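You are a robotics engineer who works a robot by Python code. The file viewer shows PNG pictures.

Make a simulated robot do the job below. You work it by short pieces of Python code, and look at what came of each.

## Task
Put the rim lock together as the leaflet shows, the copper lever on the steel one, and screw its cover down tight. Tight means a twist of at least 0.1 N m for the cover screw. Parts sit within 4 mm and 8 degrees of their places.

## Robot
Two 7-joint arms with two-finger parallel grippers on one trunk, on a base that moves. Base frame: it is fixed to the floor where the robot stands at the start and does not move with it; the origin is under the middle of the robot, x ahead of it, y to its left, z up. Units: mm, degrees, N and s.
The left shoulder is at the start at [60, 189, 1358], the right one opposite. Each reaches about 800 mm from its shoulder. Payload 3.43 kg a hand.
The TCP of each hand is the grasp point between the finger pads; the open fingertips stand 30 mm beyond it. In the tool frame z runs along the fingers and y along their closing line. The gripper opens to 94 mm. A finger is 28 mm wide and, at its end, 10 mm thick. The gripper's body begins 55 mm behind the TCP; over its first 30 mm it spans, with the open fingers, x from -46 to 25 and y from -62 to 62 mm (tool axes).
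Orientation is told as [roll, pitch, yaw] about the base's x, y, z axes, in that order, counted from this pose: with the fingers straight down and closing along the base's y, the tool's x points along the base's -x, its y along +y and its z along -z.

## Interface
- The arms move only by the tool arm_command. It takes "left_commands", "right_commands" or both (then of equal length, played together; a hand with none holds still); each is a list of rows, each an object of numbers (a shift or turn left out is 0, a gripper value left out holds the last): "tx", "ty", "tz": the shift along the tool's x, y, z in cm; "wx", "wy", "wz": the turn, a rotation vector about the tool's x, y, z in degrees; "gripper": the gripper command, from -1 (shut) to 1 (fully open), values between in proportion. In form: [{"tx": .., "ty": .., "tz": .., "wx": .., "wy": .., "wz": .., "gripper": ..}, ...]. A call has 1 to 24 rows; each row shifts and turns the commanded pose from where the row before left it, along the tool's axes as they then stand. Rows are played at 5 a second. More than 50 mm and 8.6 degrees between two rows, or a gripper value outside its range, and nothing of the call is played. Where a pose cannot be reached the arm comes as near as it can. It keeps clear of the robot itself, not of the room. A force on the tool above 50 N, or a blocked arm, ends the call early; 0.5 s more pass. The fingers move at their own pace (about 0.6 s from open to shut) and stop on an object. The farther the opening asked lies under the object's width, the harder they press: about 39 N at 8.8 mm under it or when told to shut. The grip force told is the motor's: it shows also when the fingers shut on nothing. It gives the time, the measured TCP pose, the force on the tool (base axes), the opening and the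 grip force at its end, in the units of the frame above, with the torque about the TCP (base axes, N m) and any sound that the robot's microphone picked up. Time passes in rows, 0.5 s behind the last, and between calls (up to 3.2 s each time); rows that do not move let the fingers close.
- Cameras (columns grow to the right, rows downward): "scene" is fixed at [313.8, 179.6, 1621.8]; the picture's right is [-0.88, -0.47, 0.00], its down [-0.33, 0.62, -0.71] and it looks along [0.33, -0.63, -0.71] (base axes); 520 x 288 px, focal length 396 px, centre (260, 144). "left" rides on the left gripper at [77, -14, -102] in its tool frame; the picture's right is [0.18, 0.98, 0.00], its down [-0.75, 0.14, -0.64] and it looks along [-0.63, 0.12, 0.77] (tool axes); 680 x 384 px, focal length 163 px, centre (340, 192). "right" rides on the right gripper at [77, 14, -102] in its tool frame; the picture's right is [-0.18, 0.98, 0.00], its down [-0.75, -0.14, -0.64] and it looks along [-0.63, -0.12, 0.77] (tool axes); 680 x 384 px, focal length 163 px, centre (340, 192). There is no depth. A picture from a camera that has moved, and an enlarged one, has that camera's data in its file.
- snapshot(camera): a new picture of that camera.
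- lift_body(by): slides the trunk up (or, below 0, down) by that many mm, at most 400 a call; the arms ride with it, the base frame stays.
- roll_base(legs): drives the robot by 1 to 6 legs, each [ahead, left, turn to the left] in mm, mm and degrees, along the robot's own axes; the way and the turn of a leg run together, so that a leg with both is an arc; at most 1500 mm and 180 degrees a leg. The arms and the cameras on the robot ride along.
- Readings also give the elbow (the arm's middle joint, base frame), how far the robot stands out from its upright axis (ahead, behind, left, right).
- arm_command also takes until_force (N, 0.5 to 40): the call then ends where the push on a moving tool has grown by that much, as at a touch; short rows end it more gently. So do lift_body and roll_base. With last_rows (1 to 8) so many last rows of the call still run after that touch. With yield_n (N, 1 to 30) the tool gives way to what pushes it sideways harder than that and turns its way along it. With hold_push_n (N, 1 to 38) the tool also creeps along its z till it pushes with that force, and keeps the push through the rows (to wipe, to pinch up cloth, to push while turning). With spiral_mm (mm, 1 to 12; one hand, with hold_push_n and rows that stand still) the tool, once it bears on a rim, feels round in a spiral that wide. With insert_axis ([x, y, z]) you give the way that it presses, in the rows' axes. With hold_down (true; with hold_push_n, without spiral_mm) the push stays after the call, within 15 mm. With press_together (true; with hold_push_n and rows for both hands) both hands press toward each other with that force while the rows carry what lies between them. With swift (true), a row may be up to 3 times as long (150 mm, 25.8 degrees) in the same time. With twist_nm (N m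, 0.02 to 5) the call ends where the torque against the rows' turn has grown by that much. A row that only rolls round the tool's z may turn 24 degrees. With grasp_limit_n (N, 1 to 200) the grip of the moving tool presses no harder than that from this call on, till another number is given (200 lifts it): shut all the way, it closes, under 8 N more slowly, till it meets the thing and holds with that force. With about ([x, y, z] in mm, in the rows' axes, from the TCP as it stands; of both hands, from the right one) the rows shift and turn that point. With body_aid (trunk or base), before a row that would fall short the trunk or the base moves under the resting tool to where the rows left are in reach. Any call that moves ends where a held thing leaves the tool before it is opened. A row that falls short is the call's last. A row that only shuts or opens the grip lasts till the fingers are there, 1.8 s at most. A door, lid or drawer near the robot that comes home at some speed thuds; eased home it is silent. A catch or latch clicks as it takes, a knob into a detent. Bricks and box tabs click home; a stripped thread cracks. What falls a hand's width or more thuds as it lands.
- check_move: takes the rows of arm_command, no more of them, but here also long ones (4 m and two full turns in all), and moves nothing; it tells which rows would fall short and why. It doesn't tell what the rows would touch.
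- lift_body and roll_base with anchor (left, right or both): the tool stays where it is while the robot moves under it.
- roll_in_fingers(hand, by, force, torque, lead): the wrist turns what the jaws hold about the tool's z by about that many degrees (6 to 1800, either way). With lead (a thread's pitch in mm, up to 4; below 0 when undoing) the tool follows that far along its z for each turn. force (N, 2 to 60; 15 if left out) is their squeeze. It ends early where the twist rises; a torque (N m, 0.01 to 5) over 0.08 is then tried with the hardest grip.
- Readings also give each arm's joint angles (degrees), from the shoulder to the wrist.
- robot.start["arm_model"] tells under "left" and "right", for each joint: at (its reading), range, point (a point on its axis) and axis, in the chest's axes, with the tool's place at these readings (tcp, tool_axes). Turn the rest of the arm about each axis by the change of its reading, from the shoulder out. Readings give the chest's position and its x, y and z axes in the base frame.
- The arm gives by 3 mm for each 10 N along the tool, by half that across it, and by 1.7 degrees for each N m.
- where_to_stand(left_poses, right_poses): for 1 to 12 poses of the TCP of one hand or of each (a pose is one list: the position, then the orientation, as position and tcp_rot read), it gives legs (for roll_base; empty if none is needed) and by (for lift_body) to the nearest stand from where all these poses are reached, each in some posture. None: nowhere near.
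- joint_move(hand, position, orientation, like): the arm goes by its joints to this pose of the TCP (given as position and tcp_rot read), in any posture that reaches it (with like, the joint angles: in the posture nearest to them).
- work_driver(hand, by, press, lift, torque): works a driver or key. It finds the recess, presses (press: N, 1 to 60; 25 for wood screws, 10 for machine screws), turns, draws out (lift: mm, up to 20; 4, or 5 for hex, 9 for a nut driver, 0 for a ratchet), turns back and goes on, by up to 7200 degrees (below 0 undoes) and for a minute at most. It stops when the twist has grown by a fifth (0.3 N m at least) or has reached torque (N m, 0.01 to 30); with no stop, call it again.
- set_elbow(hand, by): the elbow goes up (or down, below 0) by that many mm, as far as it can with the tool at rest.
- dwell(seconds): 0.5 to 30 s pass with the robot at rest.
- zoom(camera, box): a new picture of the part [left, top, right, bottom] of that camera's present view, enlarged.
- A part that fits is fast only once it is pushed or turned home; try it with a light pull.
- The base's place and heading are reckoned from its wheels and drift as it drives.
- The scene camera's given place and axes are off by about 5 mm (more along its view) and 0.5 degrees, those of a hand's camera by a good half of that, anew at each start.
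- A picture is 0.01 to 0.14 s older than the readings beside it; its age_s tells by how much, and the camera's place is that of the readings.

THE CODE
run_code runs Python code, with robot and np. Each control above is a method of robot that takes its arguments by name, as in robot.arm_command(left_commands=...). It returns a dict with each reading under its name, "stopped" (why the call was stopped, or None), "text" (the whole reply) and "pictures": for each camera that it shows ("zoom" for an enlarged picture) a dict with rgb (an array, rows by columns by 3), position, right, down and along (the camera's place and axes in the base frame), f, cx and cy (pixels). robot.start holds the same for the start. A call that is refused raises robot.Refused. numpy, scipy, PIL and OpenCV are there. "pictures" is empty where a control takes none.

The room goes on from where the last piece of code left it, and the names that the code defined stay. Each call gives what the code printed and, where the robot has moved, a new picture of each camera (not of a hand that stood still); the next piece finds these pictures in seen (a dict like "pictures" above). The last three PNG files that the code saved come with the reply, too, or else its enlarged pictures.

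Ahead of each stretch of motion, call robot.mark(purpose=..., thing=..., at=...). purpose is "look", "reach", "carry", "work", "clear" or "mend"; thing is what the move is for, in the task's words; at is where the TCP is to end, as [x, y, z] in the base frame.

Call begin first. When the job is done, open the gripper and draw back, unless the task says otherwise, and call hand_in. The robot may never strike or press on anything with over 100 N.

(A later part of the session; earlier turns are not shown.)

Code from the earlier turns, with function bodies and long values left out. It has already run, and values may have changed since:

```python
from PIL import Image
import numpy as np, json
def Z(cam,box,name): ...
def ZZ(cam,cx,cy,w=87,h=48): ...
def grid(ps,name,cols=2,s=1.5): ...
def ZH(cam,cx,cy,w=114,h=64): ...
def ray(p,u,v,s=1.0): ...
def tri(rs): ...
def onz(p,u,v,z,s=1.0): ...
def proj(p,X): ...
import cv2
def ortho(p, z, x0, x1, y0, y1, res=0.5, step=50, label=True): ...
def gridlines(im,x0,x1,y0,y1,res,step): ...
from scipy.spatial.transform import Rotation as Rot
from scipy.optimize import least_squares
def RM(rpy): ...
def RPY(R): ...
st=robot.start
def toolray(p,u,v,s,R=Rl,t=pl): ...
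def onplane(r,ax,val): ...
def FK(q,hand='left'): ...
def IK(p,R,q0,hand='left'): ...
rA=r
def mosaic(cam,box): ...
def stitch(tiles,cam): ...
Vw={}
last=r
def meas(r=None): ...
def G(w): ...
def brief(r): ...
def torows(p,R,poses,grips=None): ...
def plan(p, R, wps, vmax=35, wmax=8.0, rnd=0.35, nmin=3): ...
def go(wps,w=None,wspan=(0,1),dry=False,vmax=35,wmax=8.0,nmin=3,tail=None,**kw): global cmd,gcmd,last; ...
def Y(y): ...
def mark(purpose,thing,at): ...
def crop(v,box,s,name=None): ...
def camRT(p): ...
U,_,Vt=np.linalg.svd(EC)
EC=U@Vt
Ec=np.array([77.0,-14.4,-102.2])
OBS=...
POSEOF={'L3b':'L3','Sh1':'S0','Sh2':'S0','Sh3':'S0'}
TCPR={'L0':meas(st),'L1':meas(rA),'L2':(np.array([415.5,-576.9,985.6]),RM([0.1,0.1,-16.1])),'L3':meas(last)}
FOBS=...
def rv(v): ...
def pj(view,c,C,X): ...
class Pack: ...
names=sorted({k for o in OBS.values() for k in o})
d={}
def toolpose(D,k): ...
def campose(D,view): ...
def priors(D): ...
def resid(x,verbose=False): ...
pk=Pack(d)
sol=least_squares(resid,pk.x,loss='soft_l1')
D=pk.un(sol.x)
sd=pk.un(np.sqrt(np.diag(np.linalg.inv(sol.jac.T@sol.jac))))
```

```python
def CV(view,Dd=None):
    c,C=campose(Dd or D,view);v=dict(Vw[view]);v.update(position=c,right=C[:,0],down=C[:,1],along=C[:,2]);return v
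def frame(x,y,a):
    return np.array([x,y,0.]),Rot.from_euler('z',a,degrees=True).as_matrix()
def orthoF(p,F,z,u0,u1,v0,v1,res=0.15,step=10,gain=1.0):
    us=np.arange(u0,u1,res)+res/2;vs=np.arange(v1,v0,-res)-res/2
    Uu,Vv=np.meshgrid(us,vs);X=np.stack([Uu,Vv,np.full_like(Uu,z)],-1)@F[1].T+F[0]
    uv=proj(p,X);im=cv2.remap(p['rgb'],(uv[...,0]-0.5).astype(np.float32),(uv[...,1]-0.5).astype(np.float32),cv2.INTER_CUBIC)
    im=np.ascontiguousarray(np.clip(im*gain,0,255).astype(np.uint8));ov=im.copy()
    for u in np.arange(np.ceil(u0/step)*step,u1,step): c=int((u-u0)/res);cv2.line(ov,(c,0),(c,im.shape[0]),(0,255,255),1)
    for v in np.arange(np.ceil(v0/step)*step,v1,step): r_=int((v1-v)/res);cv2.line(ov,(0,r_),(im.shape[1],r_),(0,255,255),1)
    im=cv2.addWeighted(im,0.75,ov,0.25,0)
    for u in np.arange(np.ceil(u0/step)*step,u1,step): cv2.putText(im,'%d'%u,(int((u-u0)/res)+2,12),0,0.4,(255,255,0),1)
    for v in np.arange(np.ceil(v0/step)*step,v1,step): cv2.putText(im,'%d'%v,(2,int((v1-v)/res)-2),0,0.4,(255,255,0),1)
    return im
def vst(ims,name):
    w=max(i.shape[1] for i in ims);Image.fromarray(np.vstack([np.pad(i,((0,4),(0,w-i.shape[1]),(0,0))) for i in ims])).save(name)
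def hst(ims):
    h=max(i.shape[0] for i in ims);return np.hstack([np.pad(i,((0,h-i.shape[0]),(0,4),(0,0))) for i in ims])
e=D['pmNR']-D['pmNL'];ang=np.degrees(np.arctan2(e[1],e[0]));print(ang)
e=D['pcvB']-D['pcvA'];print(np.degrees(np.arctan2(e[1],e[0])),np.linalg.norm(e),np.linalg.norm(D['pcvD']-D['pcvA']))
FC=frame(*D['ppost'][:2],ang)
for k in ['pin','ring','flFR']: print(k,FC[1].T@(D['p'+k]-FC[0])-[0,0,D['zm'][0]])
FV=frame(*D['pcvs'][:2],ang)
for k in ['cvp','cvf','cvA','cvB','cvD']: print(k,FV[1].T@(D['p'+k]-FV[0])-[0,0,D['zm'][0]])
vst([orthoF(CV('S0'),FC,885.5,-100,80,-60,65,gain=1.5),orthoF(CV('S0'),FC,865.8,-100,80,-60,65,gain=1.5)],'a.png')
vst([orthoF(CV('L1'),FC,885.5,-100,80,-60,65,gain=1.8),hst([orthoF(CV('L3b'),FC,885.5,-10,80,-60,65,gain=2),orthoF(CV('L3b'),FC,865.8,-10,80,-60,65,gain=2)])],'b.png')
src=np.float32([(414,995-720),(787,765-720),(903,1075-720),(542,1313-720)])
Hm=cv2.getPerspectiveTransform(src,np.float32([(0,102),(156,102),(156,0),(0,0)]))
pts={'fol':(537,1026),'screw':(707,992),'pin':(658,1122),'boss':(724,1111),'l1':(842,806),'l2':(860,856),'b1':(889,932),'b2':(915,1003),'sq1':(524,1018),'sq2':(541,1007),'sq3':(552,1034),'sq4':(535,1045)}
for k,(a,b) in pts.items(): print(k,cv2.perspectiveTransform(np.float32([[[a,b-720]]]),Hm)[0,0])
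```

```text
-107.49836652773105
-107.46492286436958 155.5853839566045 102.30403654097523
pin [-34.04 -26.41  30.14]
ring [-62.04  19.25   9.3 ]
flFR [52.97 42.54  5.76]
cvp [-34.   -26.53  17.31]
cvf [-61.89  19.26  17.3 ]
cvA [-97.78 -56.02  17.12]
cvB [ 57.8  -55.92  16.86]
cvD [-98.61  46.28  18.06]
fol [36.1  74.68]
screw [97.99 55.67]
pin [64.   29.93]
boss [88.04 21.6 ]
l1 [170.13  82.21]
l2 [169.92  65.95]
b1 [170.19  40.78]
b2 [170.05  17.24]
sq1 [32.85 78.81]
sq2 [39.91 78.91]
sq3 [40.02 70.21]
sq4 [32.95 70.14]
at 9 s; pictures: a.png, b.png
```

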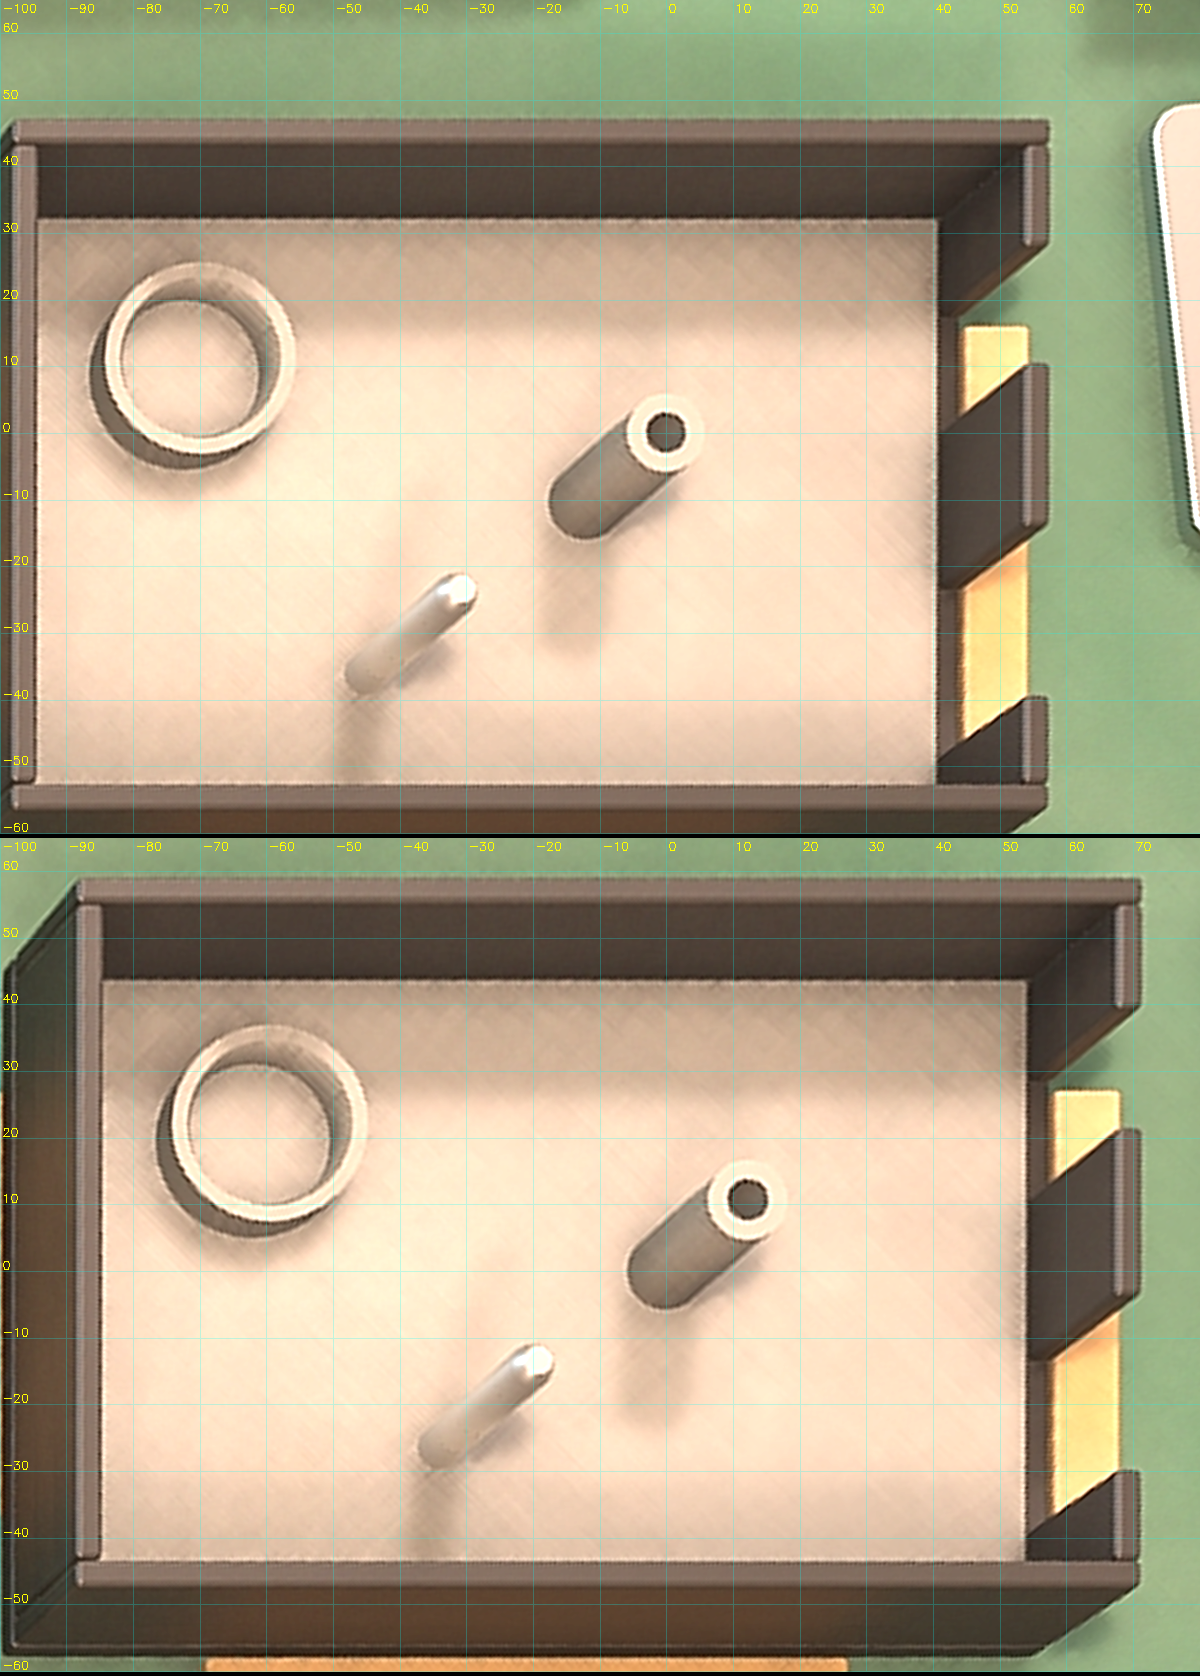

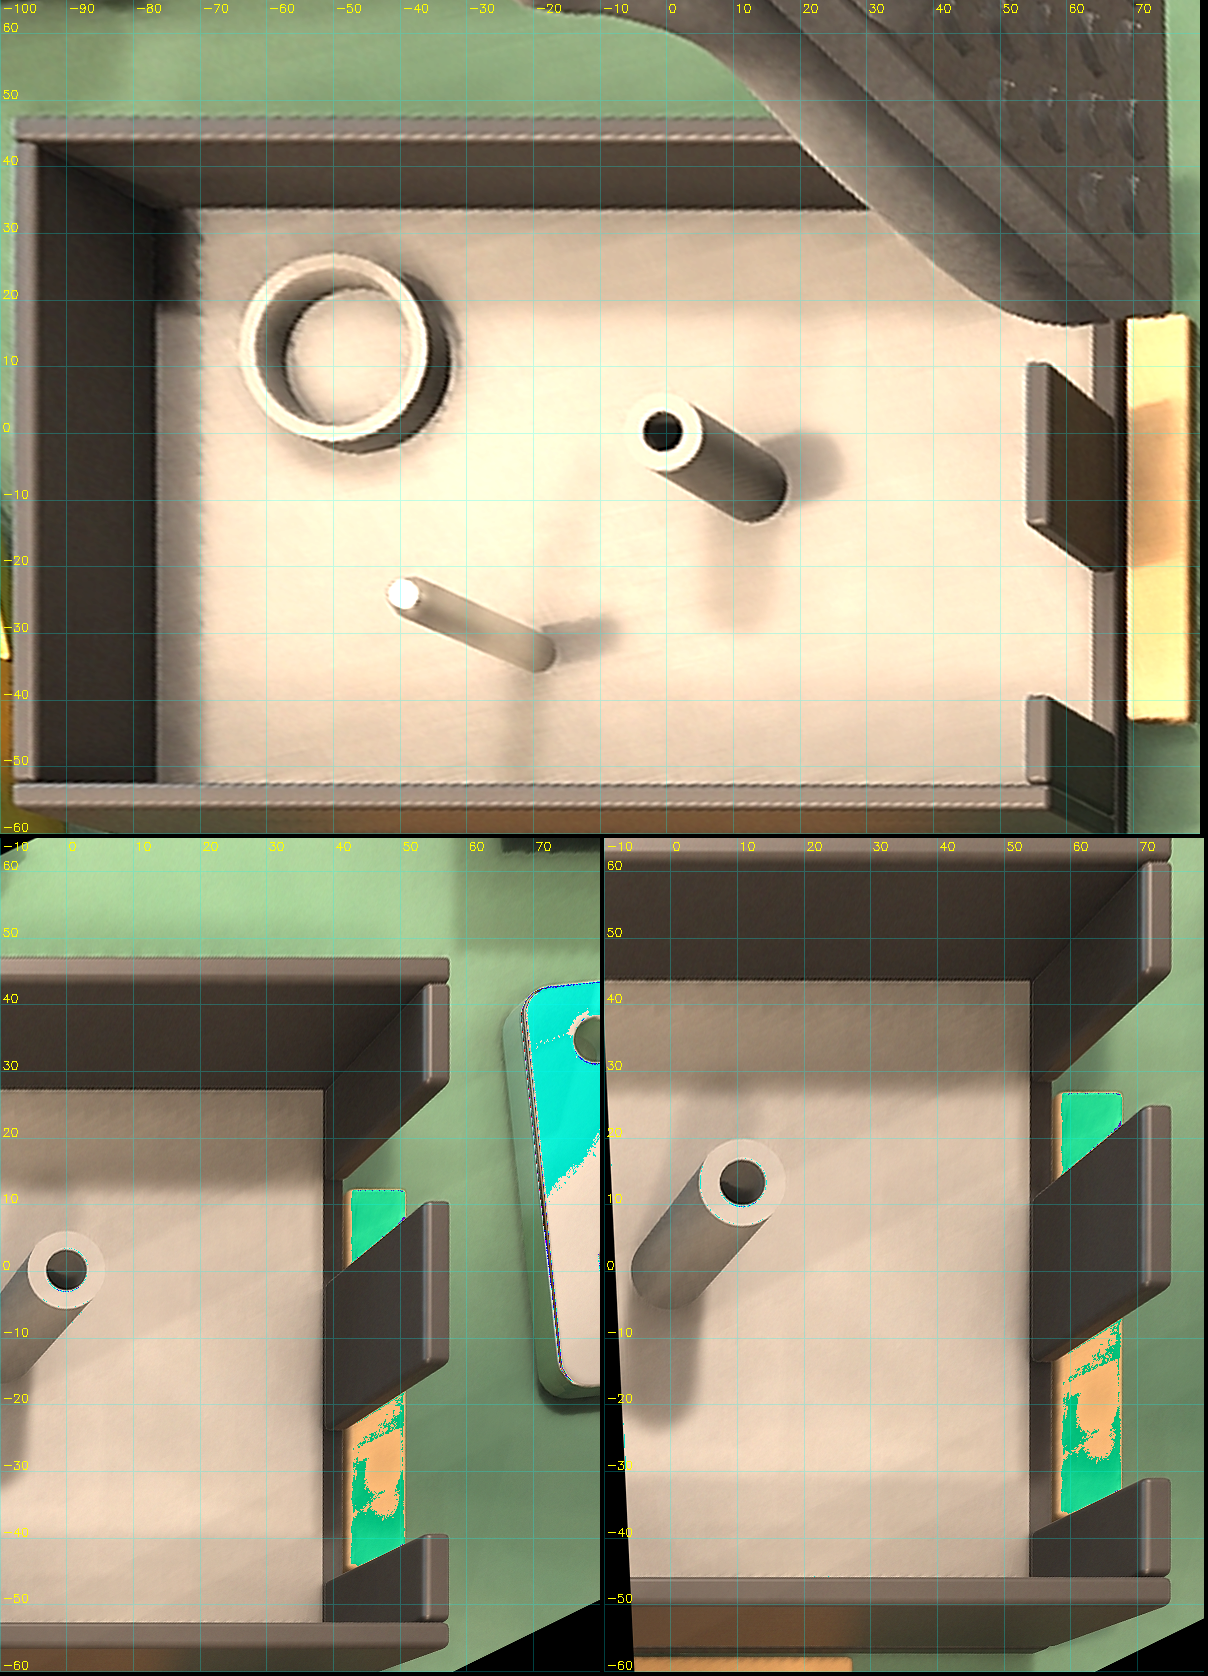

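```python
ZM=861.3
FB=frame(627.22,-252.73,175.5)
FS=frame(*D['psth'][:2],167.5);FCu=frame(*D['pcuh'][:2],167)
vst([orthoF(CV('S0'),FB,865.8,-22,112,-18,18,0.1),orthoF(CV('L3'),FB,865.8,-22,112,-18,18,0.1),orthoF(CV('S0'),FB,877.2,-22,112,-18,18,0.1),orthoF(CV('L3'),FB,877.2,-22,112,-18,18,0.1)],'a.png')
vst([hst([orthoF(CV(a),FS,865.3,-15,65,-16,16,0.1),orthoF(CV(b),FCu,865.3,-15,65,-16,16,0.1)]) for a,b in [('S0','S0'),('L3b','L3'),('L1','L1'),('R1','R1')]],'b.png')
c0=onz(CV('S0'),395,436,865.8);h0=onz(CV('S0'),105,584,862);print(c0,h0,np.degrees(np.arctan2(*(h0-c0)[1::-1])))
FL=frame(*c0[:2],np.degrees(np.arctan2(*(h0-c0)[1::-1])))
vst([orthoF(CV('S0'),FL,865.8,-30,140,-28,28,0.12),orthoF(CV('R1'),FL,865.8,-30,140,-28,28,0.12)],'c.png')
```

```text
[ 721.45 -348.76  865.8 ] [ 784.82 -231.49  862.  ] 61.61517528428526
at 9 s; pictures: a.png, b.png, c.png
```

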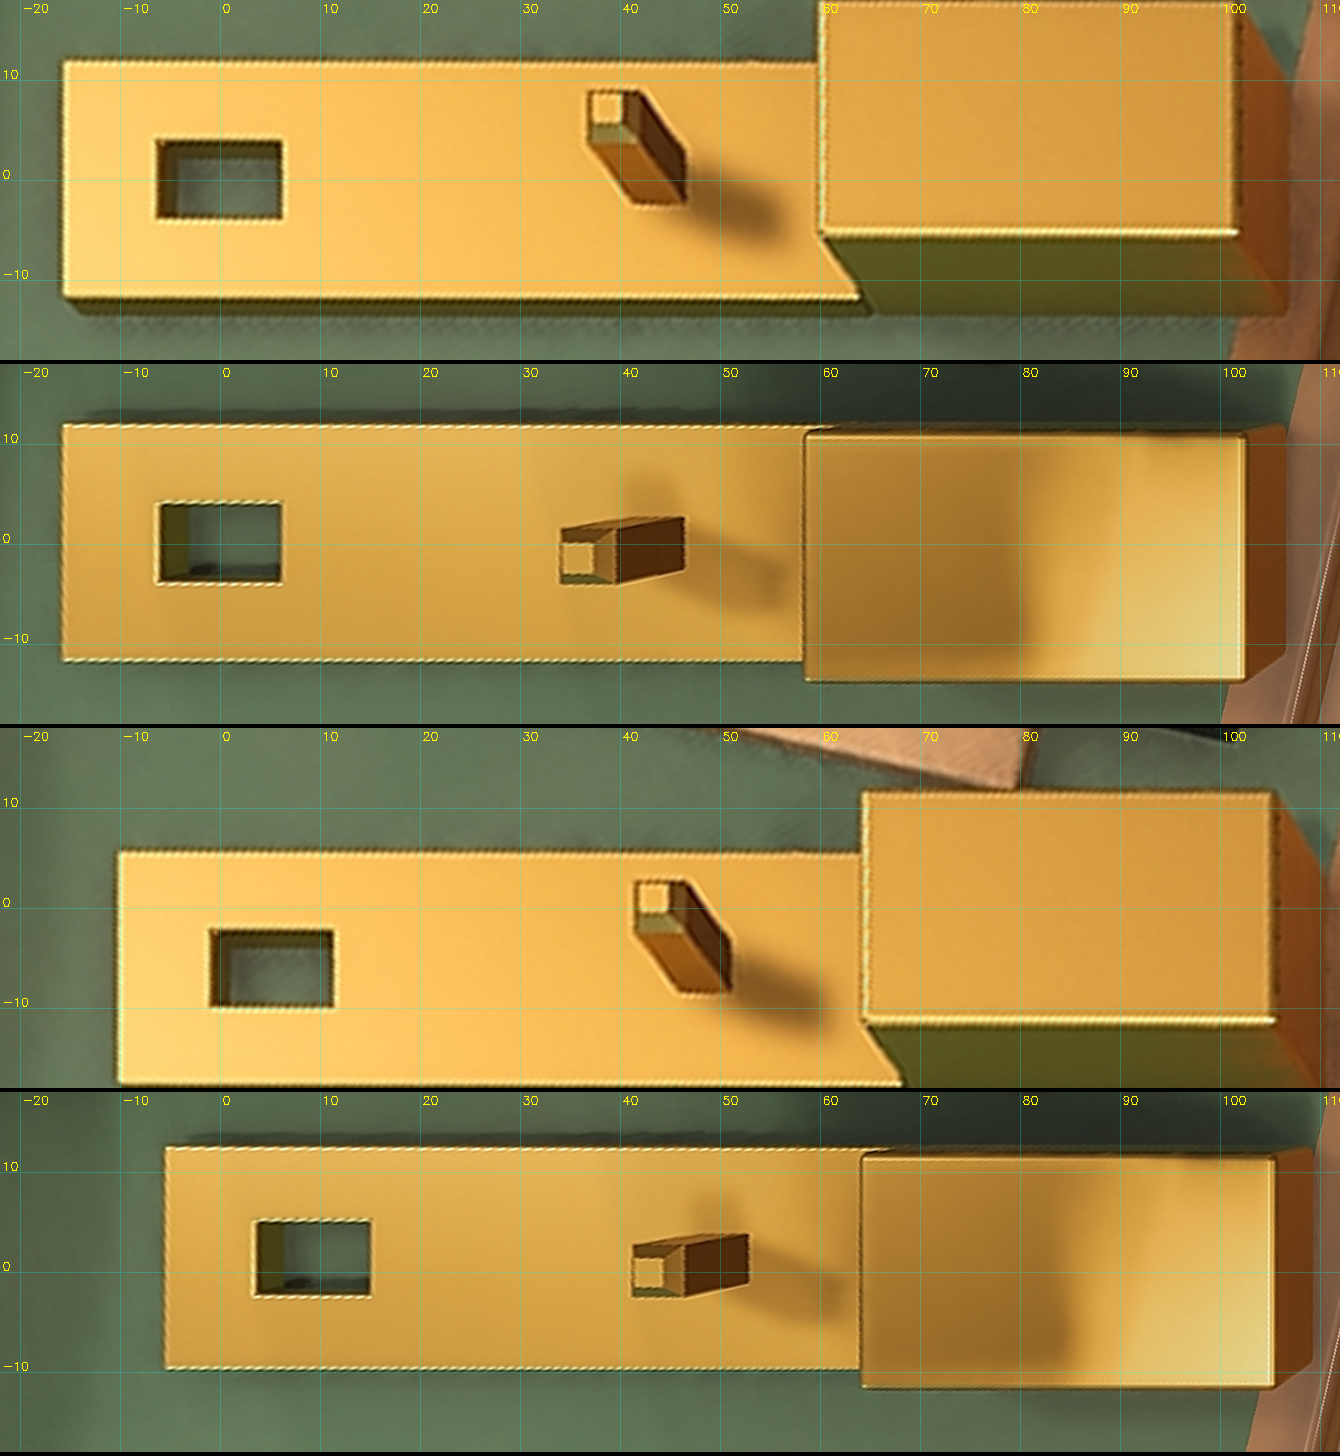

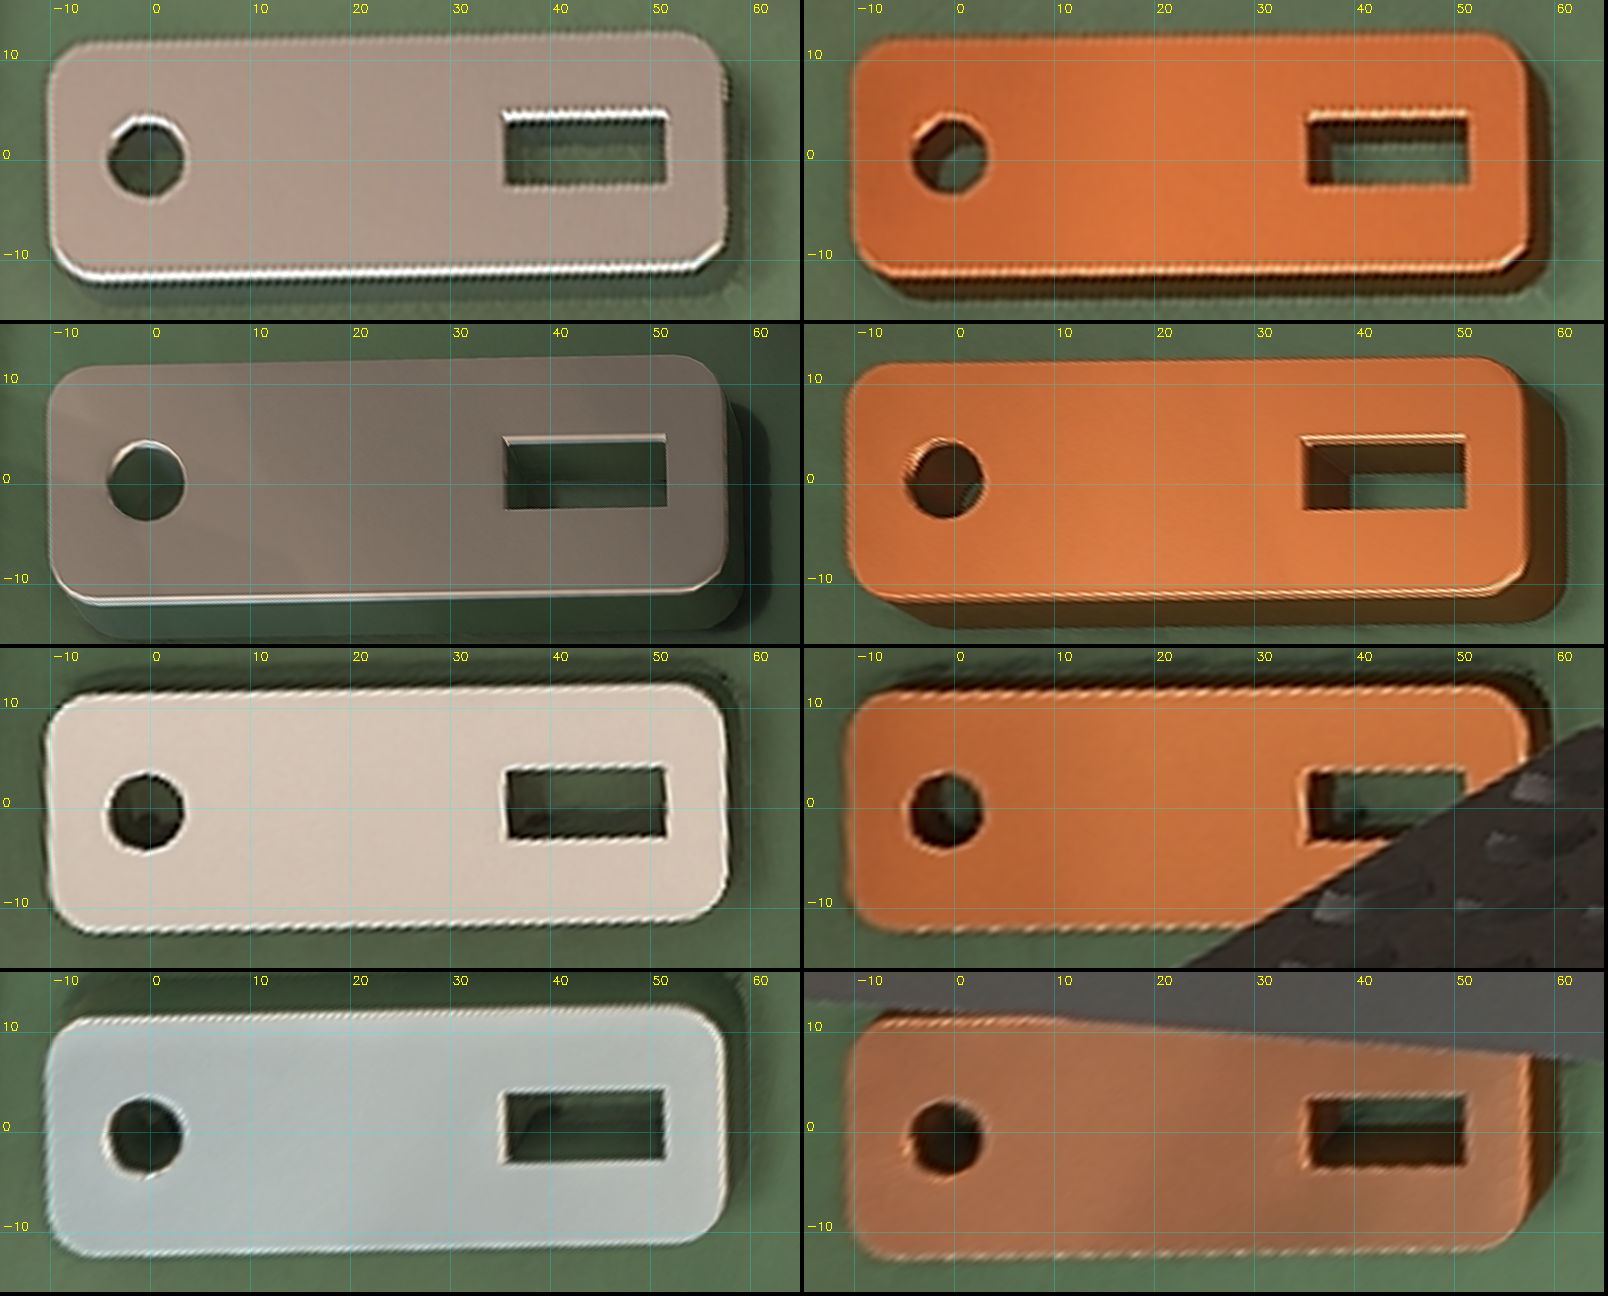

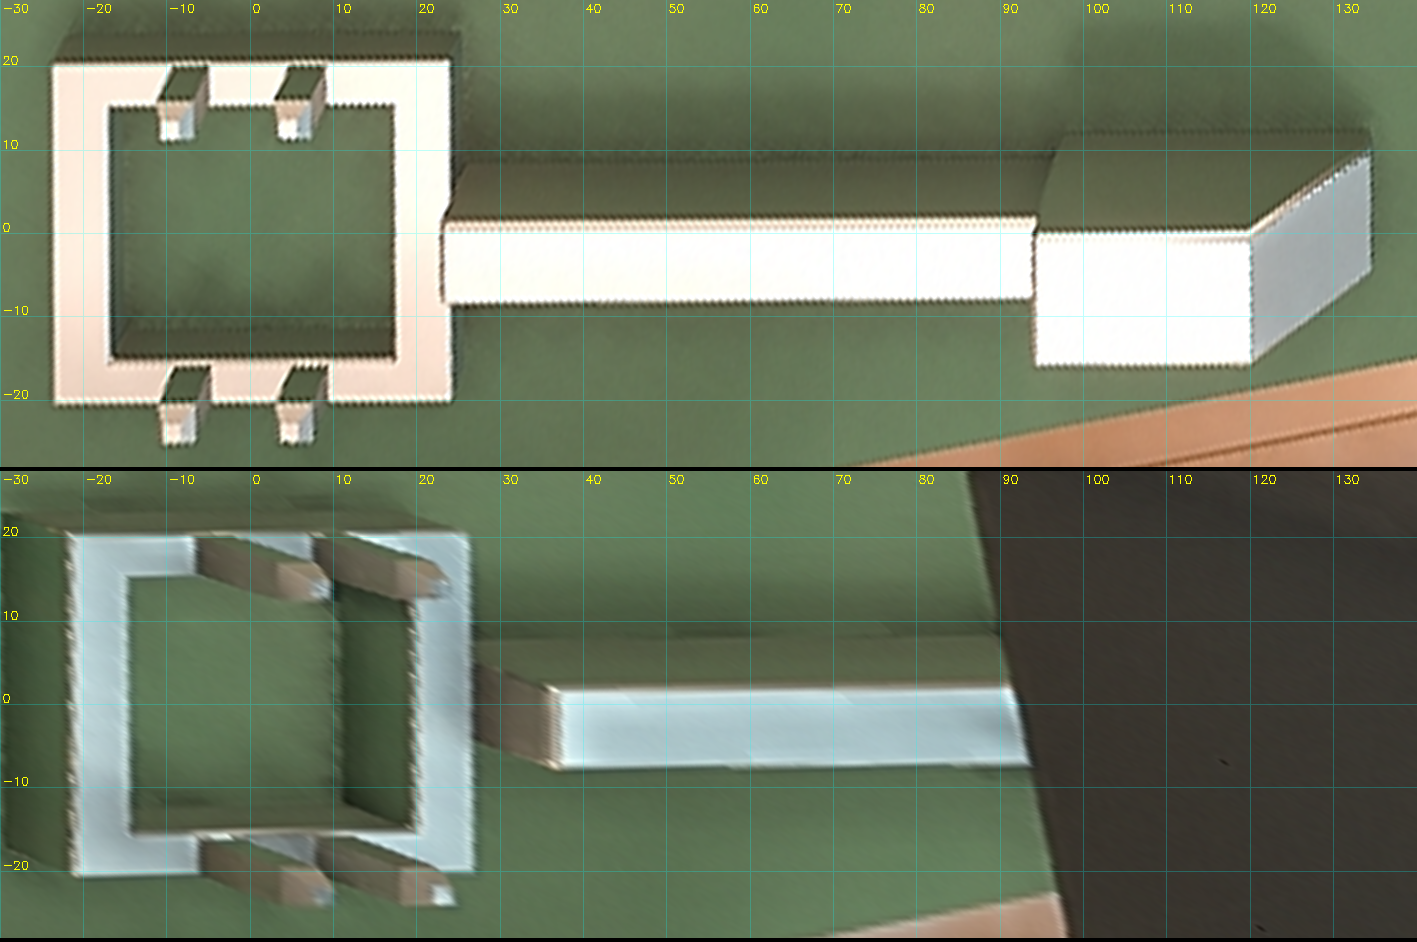

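```python
from scipy.ndimage import map_coordinates
def seg(a,b,st_=1.0,m=0.6):
    a=np.array(a,float);b=np.array(b,float);L=np.linalg.norm(b-a);t=(b-a)/L
    s=np.linspace(m,L-m,max(2,int(L/st_)));return np.c_[a+s[:,None]*t,np.tile(t,(len(s),1))]
def rect(u0,u1,v0,v1,z,st_=1.0,m=0.6,sides='bRtL'):
    c=[(u0,v0,z),(u1,v0,z),(u1,v1,z),(u0,v1,z)]
    return np.vstack([seg(c[i],c[(i+1)%4],st_,m) for i in range(4) if 'bRtL'[i] in sides])
def circ(u,v,z,r,N=24):
    a=np.arange(N)*2*np.pi/N;return np.c_[u+r*np.cos(a),v+r*np.sin(a),np.full(N,z),-np.sin(a),np.cos(a),np.zeros(N)]
def Rz(a): return Rot.from_euler('z',a,degrees=True).as_matrix()
Fm=lambda k:FC[1].T@(D['p'+k]-FC[0])
mu0,mu1,mv0,mv1=Fm('mNL')[0],Fm('mNR')[0],Fm('mNL')[1],Fm('mFL')[1]
MOD={}
# boxes: u0,u1,v0,v1,z0,z1
MOD['mat']=dict(e=rect(mu0,mu1,mv0,mv1,0,4),b=[])
MOD['case']=dict(e=np.vstack([circ(0,0,24.2,3.0),circ(0,0,24.2,5.75),circ(-34,-26.45,30.15,1.95),circ(-62,19.3,9.3,12.05,36),circ(-62,19.3,9.3,14.35,36),rect(-94.6,53.9,-52.8,43.6,4.5,2.5)]),
  b=[(-98,57.3,-56.2,-53,0,24.2),(-98,57.3,43.8,47.1,0,24.2),(-98,-94.8,-53,44,0,24.2),(54.1,57.3,-53,-39.5,0,24.2),(54.1,57.3,-13.5,10.3,0,24.2),(54.1,57.3,28.3,44,0,24.2),(-5.5,5.5,-5.5,5.5,0,24),(-36.8,-31.2,-29.3,-23.6,0,29)])
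MOD['bolt']=dict(e=np.vstack([rect(-6.2,6.2,-3.9,3.9,4.5),rect(-15.7,64,-11.7,11.7,4.5,1.5,sides='btL'),rect(64,105.4,-11.6,11.6,15.9,1.5)]),b=[(-15.7,-6.2,-11.7,11.7,0,4.4),(-6.2,6.2,-11.7,-3.9,0,4.4),(-6.2,6.2,3.9,11.7,0,4.4),(6.2,64,-11.7,11.7,0,4.4),(64,105.4,-11.6,11.6,0,15.8),(41.1,46.3,-2.6,2.6,0,17)])
lev=dict(e=np.vstack([circ(0,0,4.3,3.9),rect(35.7,52,-3.6,3.6,4.3),rect(-9.8,58,-11.7,11.7,4.3,1.5,5)]),b=[(-9.8,-3.9,-11.7,11.7,0,4.2),(-3.9,3.9,-11.7,-3.9,0,4.2),(-3.9,3.9,3.9,11.7,0,4.2),(3.9,58,-11.7,11.7,0,4.2)])
MOD['steel']=lev;MOD['copper']=lev
MOD['latch']=dict(e=np.vstack([rect(-24,24,-20.5,20.5,5.5,1.5),rect(-17.2,17.2,-15.4,15.4,5.5,1.5),rect(24.2,95,-5.1,5.1,10.2,2,sides='bt'),rect(95,121,-8,8,18.2,1.5)]),
  b=[(-24,-17.2,-20.5,20.5,0,5.4),(17.2,24,-20.5,20.5,0,5.4),(-24,24,-20.5,-15.4,0,5.4),(-24,24,15.4,20.5,0,5.4),(23.8,95,-5.1,5.1,0,10.1),(95,124,-8,8,0,18.1),(124,133,-8,8,0,10)]+[(a-2.4,a+2.4,b-2.7,b+2.7,0,13) for a in(-7.1,7.1) for b in(-18,18)])
MOD['cover']=dict(e=np.vstack([rect(-98,57.3,-56.2,47.1,3.4,3),circ(0,0,3.4,3.5),circ(-34,-26.45,3.4,3.9),circ(-62,19.3,3.4,12,36)]),b=[(-98,57.3,-56.2,47.1,0,3.3),(-21,1,-45.5,-23.5,0,17)])
POSE={'mat':(FC[0]+[0,0,ZM],FC[1]),'case':(FC[0]+[0,0,ZM],FC[1]),'bolt':(FB[0]+[0,0,ZM],FB[1]),'steel':(FS[0]+FS[1]@[-0.4,0,ZM],Rz(168.4)),'copper':(FCu[0]+FCu[1]@[-0.7,0,ZM],Rz(167.5)),
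 'latch':(FL[0]+FL[1]@[0.3,0.7,ZM],Rz(62.1)),'cover':(FV[0]+[0,0,878.6-3.4],FV[1])}
def gripboxes(w):
    h=w/2-1.0;o=[(-15,15,h,h+12.5,0,31),(-16,16,h-2.5,h+18.5,-60,2.5)]
    o+=[(a,b,-d_,-c,e_,f_) for a,b,c,d_,e_,f_ in o]
    return o+[(-25,26,-53,53,-100,-53),(-48,0,-25,25,-100,-53),(-40,40,-40,40,-300,-100)]
def hits(c,X,p,R,boxes):
    o=R.T@(c-p);dd=(X-p)@R-o;hit=np.zeros(len(X),bool);dd=np.where(np.abs(dd)<1e-9,1e-9,dd)
    for b in boxes:
        t1=(np.array(b[0::2])-o)/dd;t2=(np.array(b[1::2])-o)/dd
        lo=np.minimum(t1,t2).max(1);hi=np.maximum(t1,t2).min(1);hit|=(lo<hi)&(lo<0.99995)&(hi>0)
    return hit
def visible(view,c,C,X,poses,tool,w):
    ok=((X-c)@C[:,2])>5
    for k,(p,R) in poses.items(): ok&=~hits(c,X+[0,0,0.25],p,R,MOD[k]['b'])
    if tool is not None:
        bx=gripboxes(w)+([(30,105,-35,10,-135,-85)] if Vw[view]['cam']!='left' else [])
        ok&=~hits(c,X,tool[0],tool[1],bx)
    uv=pj(view,c,C,X);Hh,Ww=Vw[view]['rgb'].shape[:2]
    return ok&(uv[:,0]>4)&(uv[:,0]<Ww-4)&(uv[:,1]>4)&(uv[:,1]<Hh-4)
def search(view,c,C,X,T,rmm):
    v=Vw[view]
    if 'g' not in v: v['g']=cv2.GaussianBlur(np.sqrt(v['rgb'].astype(np.float32)+4),(0,0),0.9)
    uv=pj(view,c,C,X);tg=pj(view,c,C,X+0.1*T)-uv;tg/=np.linalg.norm(tg,axis=1)[:,None];nn=np.c_[-tg[:,1],tg[:,0]]
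    rp=np.maximum(rmm*v['f']/((X-c)@C[:,2]),1.6);s=np.linspace(-1,1,61)[None,:]*rp[:,None]
    def samp(s):
        out=0
        for a in(-1,0,1):
            q=uv[:,None,:]+s[...,None]*nn[:,None,:]+a*tg[:,None,:]-0.5
            out=out+cv2.remap(v['g'],q[...,0].astype(np.float32),q[...,1].astype(np.float32),cv2.INTER_CUBIC,borderMode=cv2.BORDER_REPLICATE)/3
        return out
    g=np.linalg.norm(samp(s+0.75)-samp(s-0.75),axis=2)
    pk_=np.zeros_like(g);pk_[:,1:-1]=np.where((g[:,1:-1]>=g[:,:-2])&(g[:,1:-1]>=g[:,2:]),g[:,1:-1],0)
    i=(pk_*np.exp(-0.7*np.linspace(-1,1,61)**2)).argmax(1);ar=np.arange(len(X))
    return uv+s[ar,i][:,None]*nn,nn,pk_[ar,i]>0.45
def world(k,pose): e=MOD[k]['e'];return e[:,:3]@pose[1].T+pose[0],e[:,3:]@pose[1].T
HE=[Ec+D['he'][:3],rv(D['he'][3:])@EC];SC=campose(D,'S0')
def cam_of(tool): return tool[0]+tool[1]@HE[0],tool[1]@HE[1]
def tool_from_pic(view):
    c,C=camRT(Vw[view]);R=C@EC.T;return c-R@Ec,R
def overlay(view,c,C,poses,tool,w,name,box=None,s=1.0,gain=1.0):
    im=Vw[view]['rgb'];box=box or (0,0,im.shape[1],im.shape[0]);im=np.array(crop(im,box,s));im=np.ascontiguousarray((255*(im/255.)**(1/gain)).astype(np.uint8))
    for k in poses:
        X,T=world(k,poses[k]);ok=visible(view,c,C,X,poses,tool,w)
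        for u in (pj(view,c,C,X[ok])-box[:2])*s-0.5: cv2.circle(im,(int(round(u[0]*16)),int(round(u[1]*16))),16,(0,255,255),-1,cv2.LINE_AA,4)
    if name: Image.fromarray(im).save(name)
    return im
def fit(views,state,x0,prior,use,radii=(2.5,1.5,0.8,0.5),verbose=True):
    # state(x)-> {view:(c,C,poses,tool,w)}
    x=np.array(x0,float)
    for rmm in radii:
        stt=state(x);data=[]
        for v in views:
            c,C,poses,tool,w=stt[v]
            for k in (use[v] if isinstance(use,dict) else use):
                if k not in poses: continue
                X,T=world(k,poses[k]);ok=np.where(visible(v,c,C,X,poses,tool,w))[0]
                if len(ok)<4: continue
                m,nn,good=search(v,c,C,X[ok],T[ok],rmm)
                sg=np.maximum(0.5,0.15*Vw[v]['f']/((X[ok]-c)@C[:,2]))
                if good.sum()>3: data.append((v,k,ok[good],m[good],nn[good],sg[good]))
        def res(x,det=False):
            s_=state(x);out=[]
            for v,k,idx,m,nn,sg in data:
                c,C,poses,_,_=s_[v];X=MOD[k]['e'][idx,:3]@poses[k][1].T+poses[k][0]
                e=((pj(v,c,C,X)-m)*nn).sum(1)/sg
                sc=max(1.0,rmm*1.5);out.append(0.4*sc*np.sign(e)*np.sqrt(np.log1p((e/sc)**2)) if not det else e*sg)
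            return out if det else np.concatenate(out+[prior(x)])
        so=least_squares(res,x,max_nfev=30);x=so.x
    if verbose: print('   fit:',' '.join('%s/%s n%d %.2f'%(d_[0],d_[1],len(e),np.median(np.abs(e))) for d_,e in zip(data,res(x,True))))
    return x,np.sqrt(np.diag(np.linalg.pinv(so.jac.T@so.jac)))
def dpose(P,x): return P[0]+x[:3],rv(x[3:6])@P[1]
TOOL={};WID={};SCN={}
def locate(view,use=None,T0=None,w=None,poses=None,radii=(2.5,1.5,0.8,0.5)):
    poses=poses or POSE;w=w if w is not None else last['left_width'];T0=T0 or tool_from_pic(view)
    def state(x):
        T=dpose(T0,x);return {view:(*cam_of(T),poses,T,w)}
    x,s=fit([view],state,np.zeros(6),lambda x:x/[.8,.8,.8,.15,.15,.15],use or list(poses),radii)
    T=dpose(T0,x);TOOL[view]=T;WID[view]=w;SCN[view]=dict(poses)
    print('   tool',T[0],RPY(T[1]),'d',x,'sd',s);return T
T=locate('L3');print(toolpose(D,'L3')[0],RPY(toolpose(D,'L3')[1]))
overlay('L3',*cam_of(T),POSE,T,41.9,'a.png',gain=1.2);overlay('S0',*SC,POSE,None,0,'b.png',(60,20,1060,900),1.5)
```

```text
fit: L3/mat n48 0.34 L3/case n201 0.43 L3/bolt n239 0.51 L3/steel n99 0.72 L3/copper n189 0.60 L3/cover n98 0.27
   tool [ 554.34 -250.5   949.87] [-0.08  0.05 -1.93] d [ 0.26  0.84 -0.    0.04  0.05  0.15] sd [0.08 0.06 0.1  0.03 0.03 0.02]
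[ 554.42 -250.51  949.81] [-0.1   0.04 -1.96]
at 9 s; pictures: a.png, b.png
```

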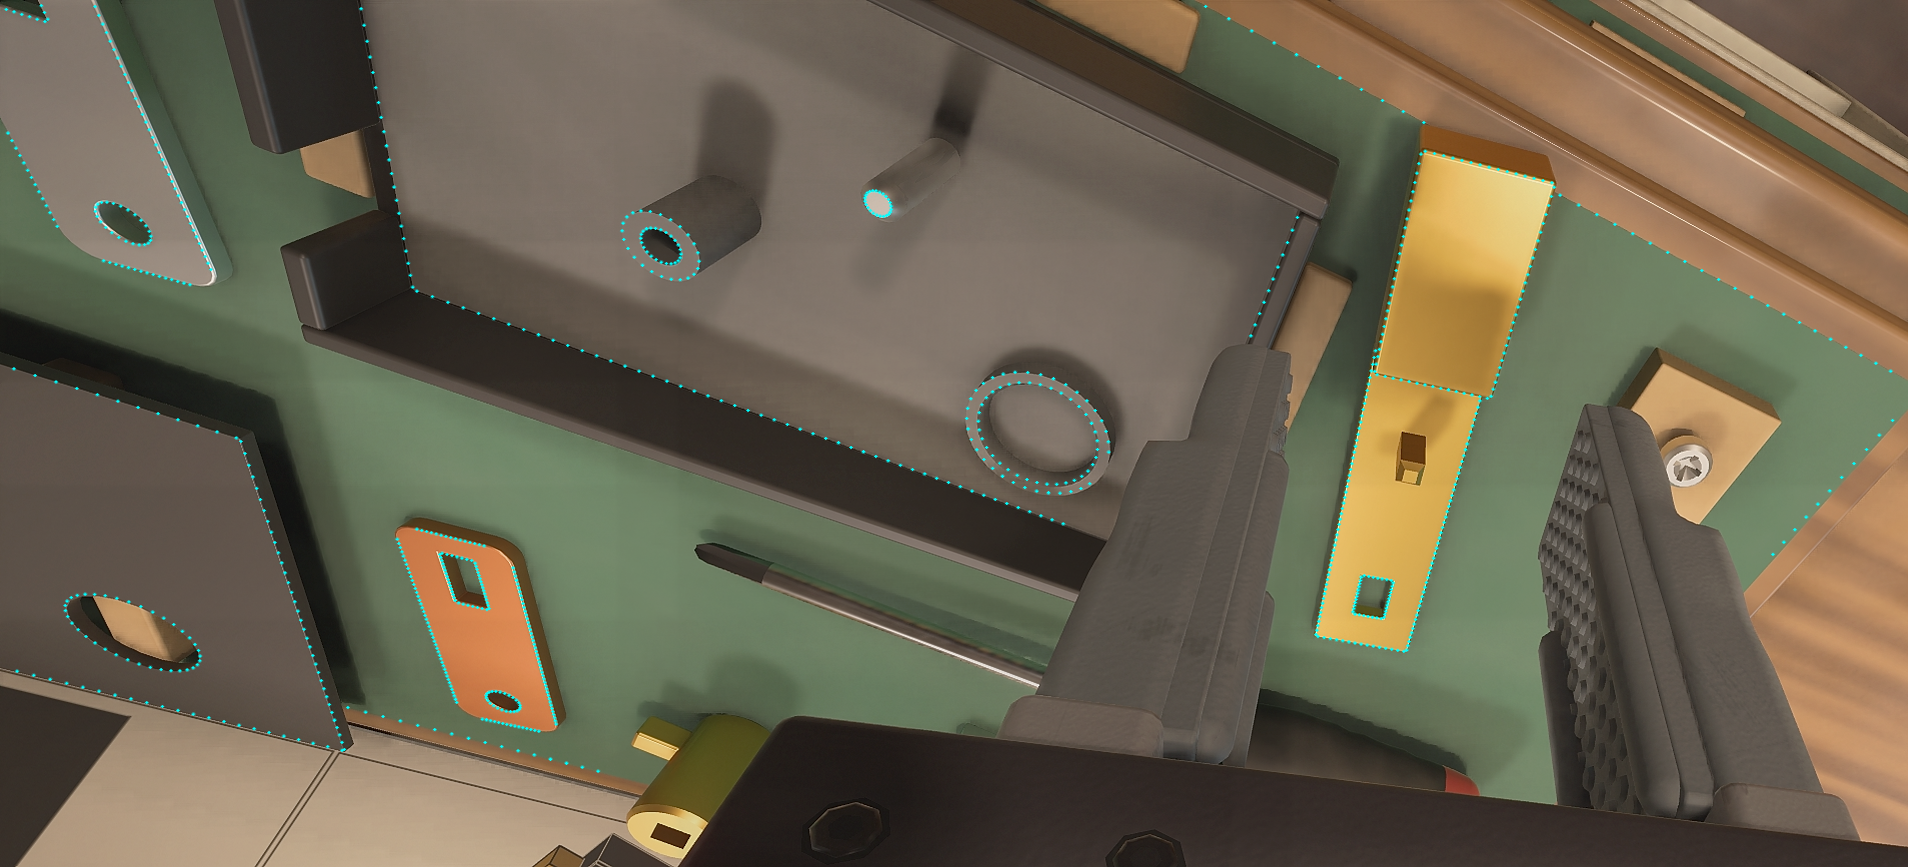

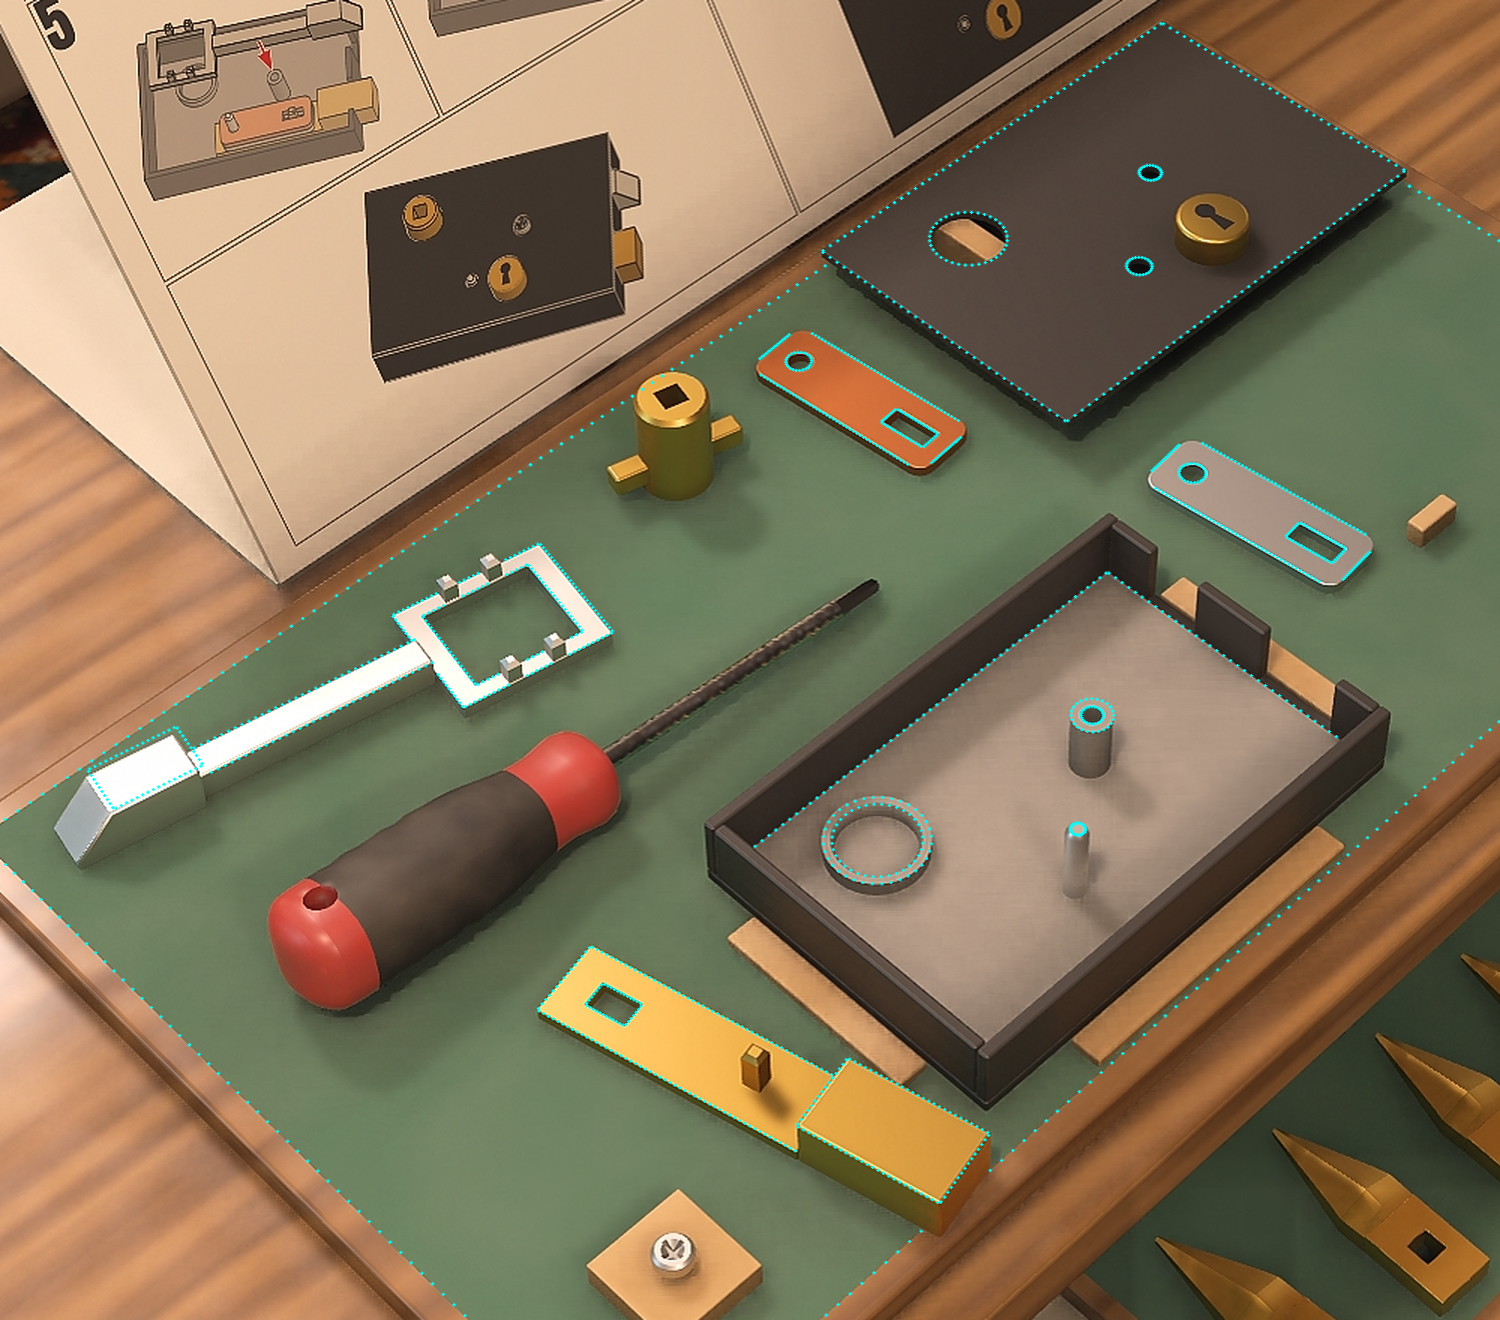

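```python
MOD['latch']['e']=np.vstack([rect(-24,24,-20.5,20.5,5.5,1.5),rect(-17.2,17.2,-15.4,15.4,5.5,1.5),rect(24.2,95,-5.1,5.1,10.2,2,sides='bt'),rect(95,121,-8,8,16,1.5)])
MOD['latch']['b'][5]=(95,124,-8,8,0,15.9)
nview=3
def shot(box=(150,70,520,232)):
    global nview
    nview+=1;k='L%d'%nview;Vw[k]=mosaic('left',box);return k
def sshot(X,w=87,h=60):
    k='S%d'%nview;u=proj(st['pictures']['scene'],X);Vw[k]=mosaic('scene',[u[0]-w/2,u[1]-h/2,u[0]+w/2,u[1]+h/2]);return k
def P_(k,x): return POSE[k][0]+POSE[k][1]@np.array(x,float)
def inF(k,X): return (np.array(X)-POSE[k][0])@POSE[k][1]
cmd=list(T)
gb=P_('bolt',[69,0,6.5+30]);print(gb)
for sx in(-14,14): print('finger outer corner in case frame',inF('case',gb+Y(-4.5)@[sx,-14.5-10.5,30]))
mark('reach','brass bolt',gb)
go([(gb+[0,0,21],Y(-4.5))],w=29,vmax=20)
v=shot();T=locate(v);print('T-cmd',T[0]-cmd[0])
overlay(v,*cam_of(T),POSE,T,WID[v],'a.png',s=0.7,gain=1.2)
```

```text
[ 558.43 -247.32  897.8 ]
finger outer corner in case frame [-107.19  -15.64    6.5 ]
finger outer corner in case frame [-100.89  -42.92    6.5 ]
t 10.3 stop None p [558.3, -247.7, 916.9] rot [0.2, 0.0, -4.6] F [-0.4, 0.0, -0.6] M [0.02, -0.01, 0.01] w 29.2 gf 0.0 q [16.6, 35.8, 26.4, 105.1, -1.0, 12.6, -4.0] chest [105.1, -415.9, 1208.2]
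   extra {"left joints allow a turn about the tool's z of": [160.0, -170.0]}
   rows 4 cmd [ 558.43 -247.32  918.8 ] [ 0.   0.  -4.5] meas-cmd [-0.13 -0.38 -1.9 ]
   fit: L4/mat n48 0.18 L4/case n175 0.51 L4/bolt n186 0.39 L4/copper n184 0.40
   tool [ 558.29 -246.85  919.2 ] [ 0.27 -0.09 -4.35] d [ 1.49  0.15 -0.52  0.08 -0.04  0.03] sd [0.07 0.06 0.1  0.03 0.05 0.02]
T-cmd [-0.15  0.46  0.4 ]
at 10 s; pictures: scene, left, a.png
```

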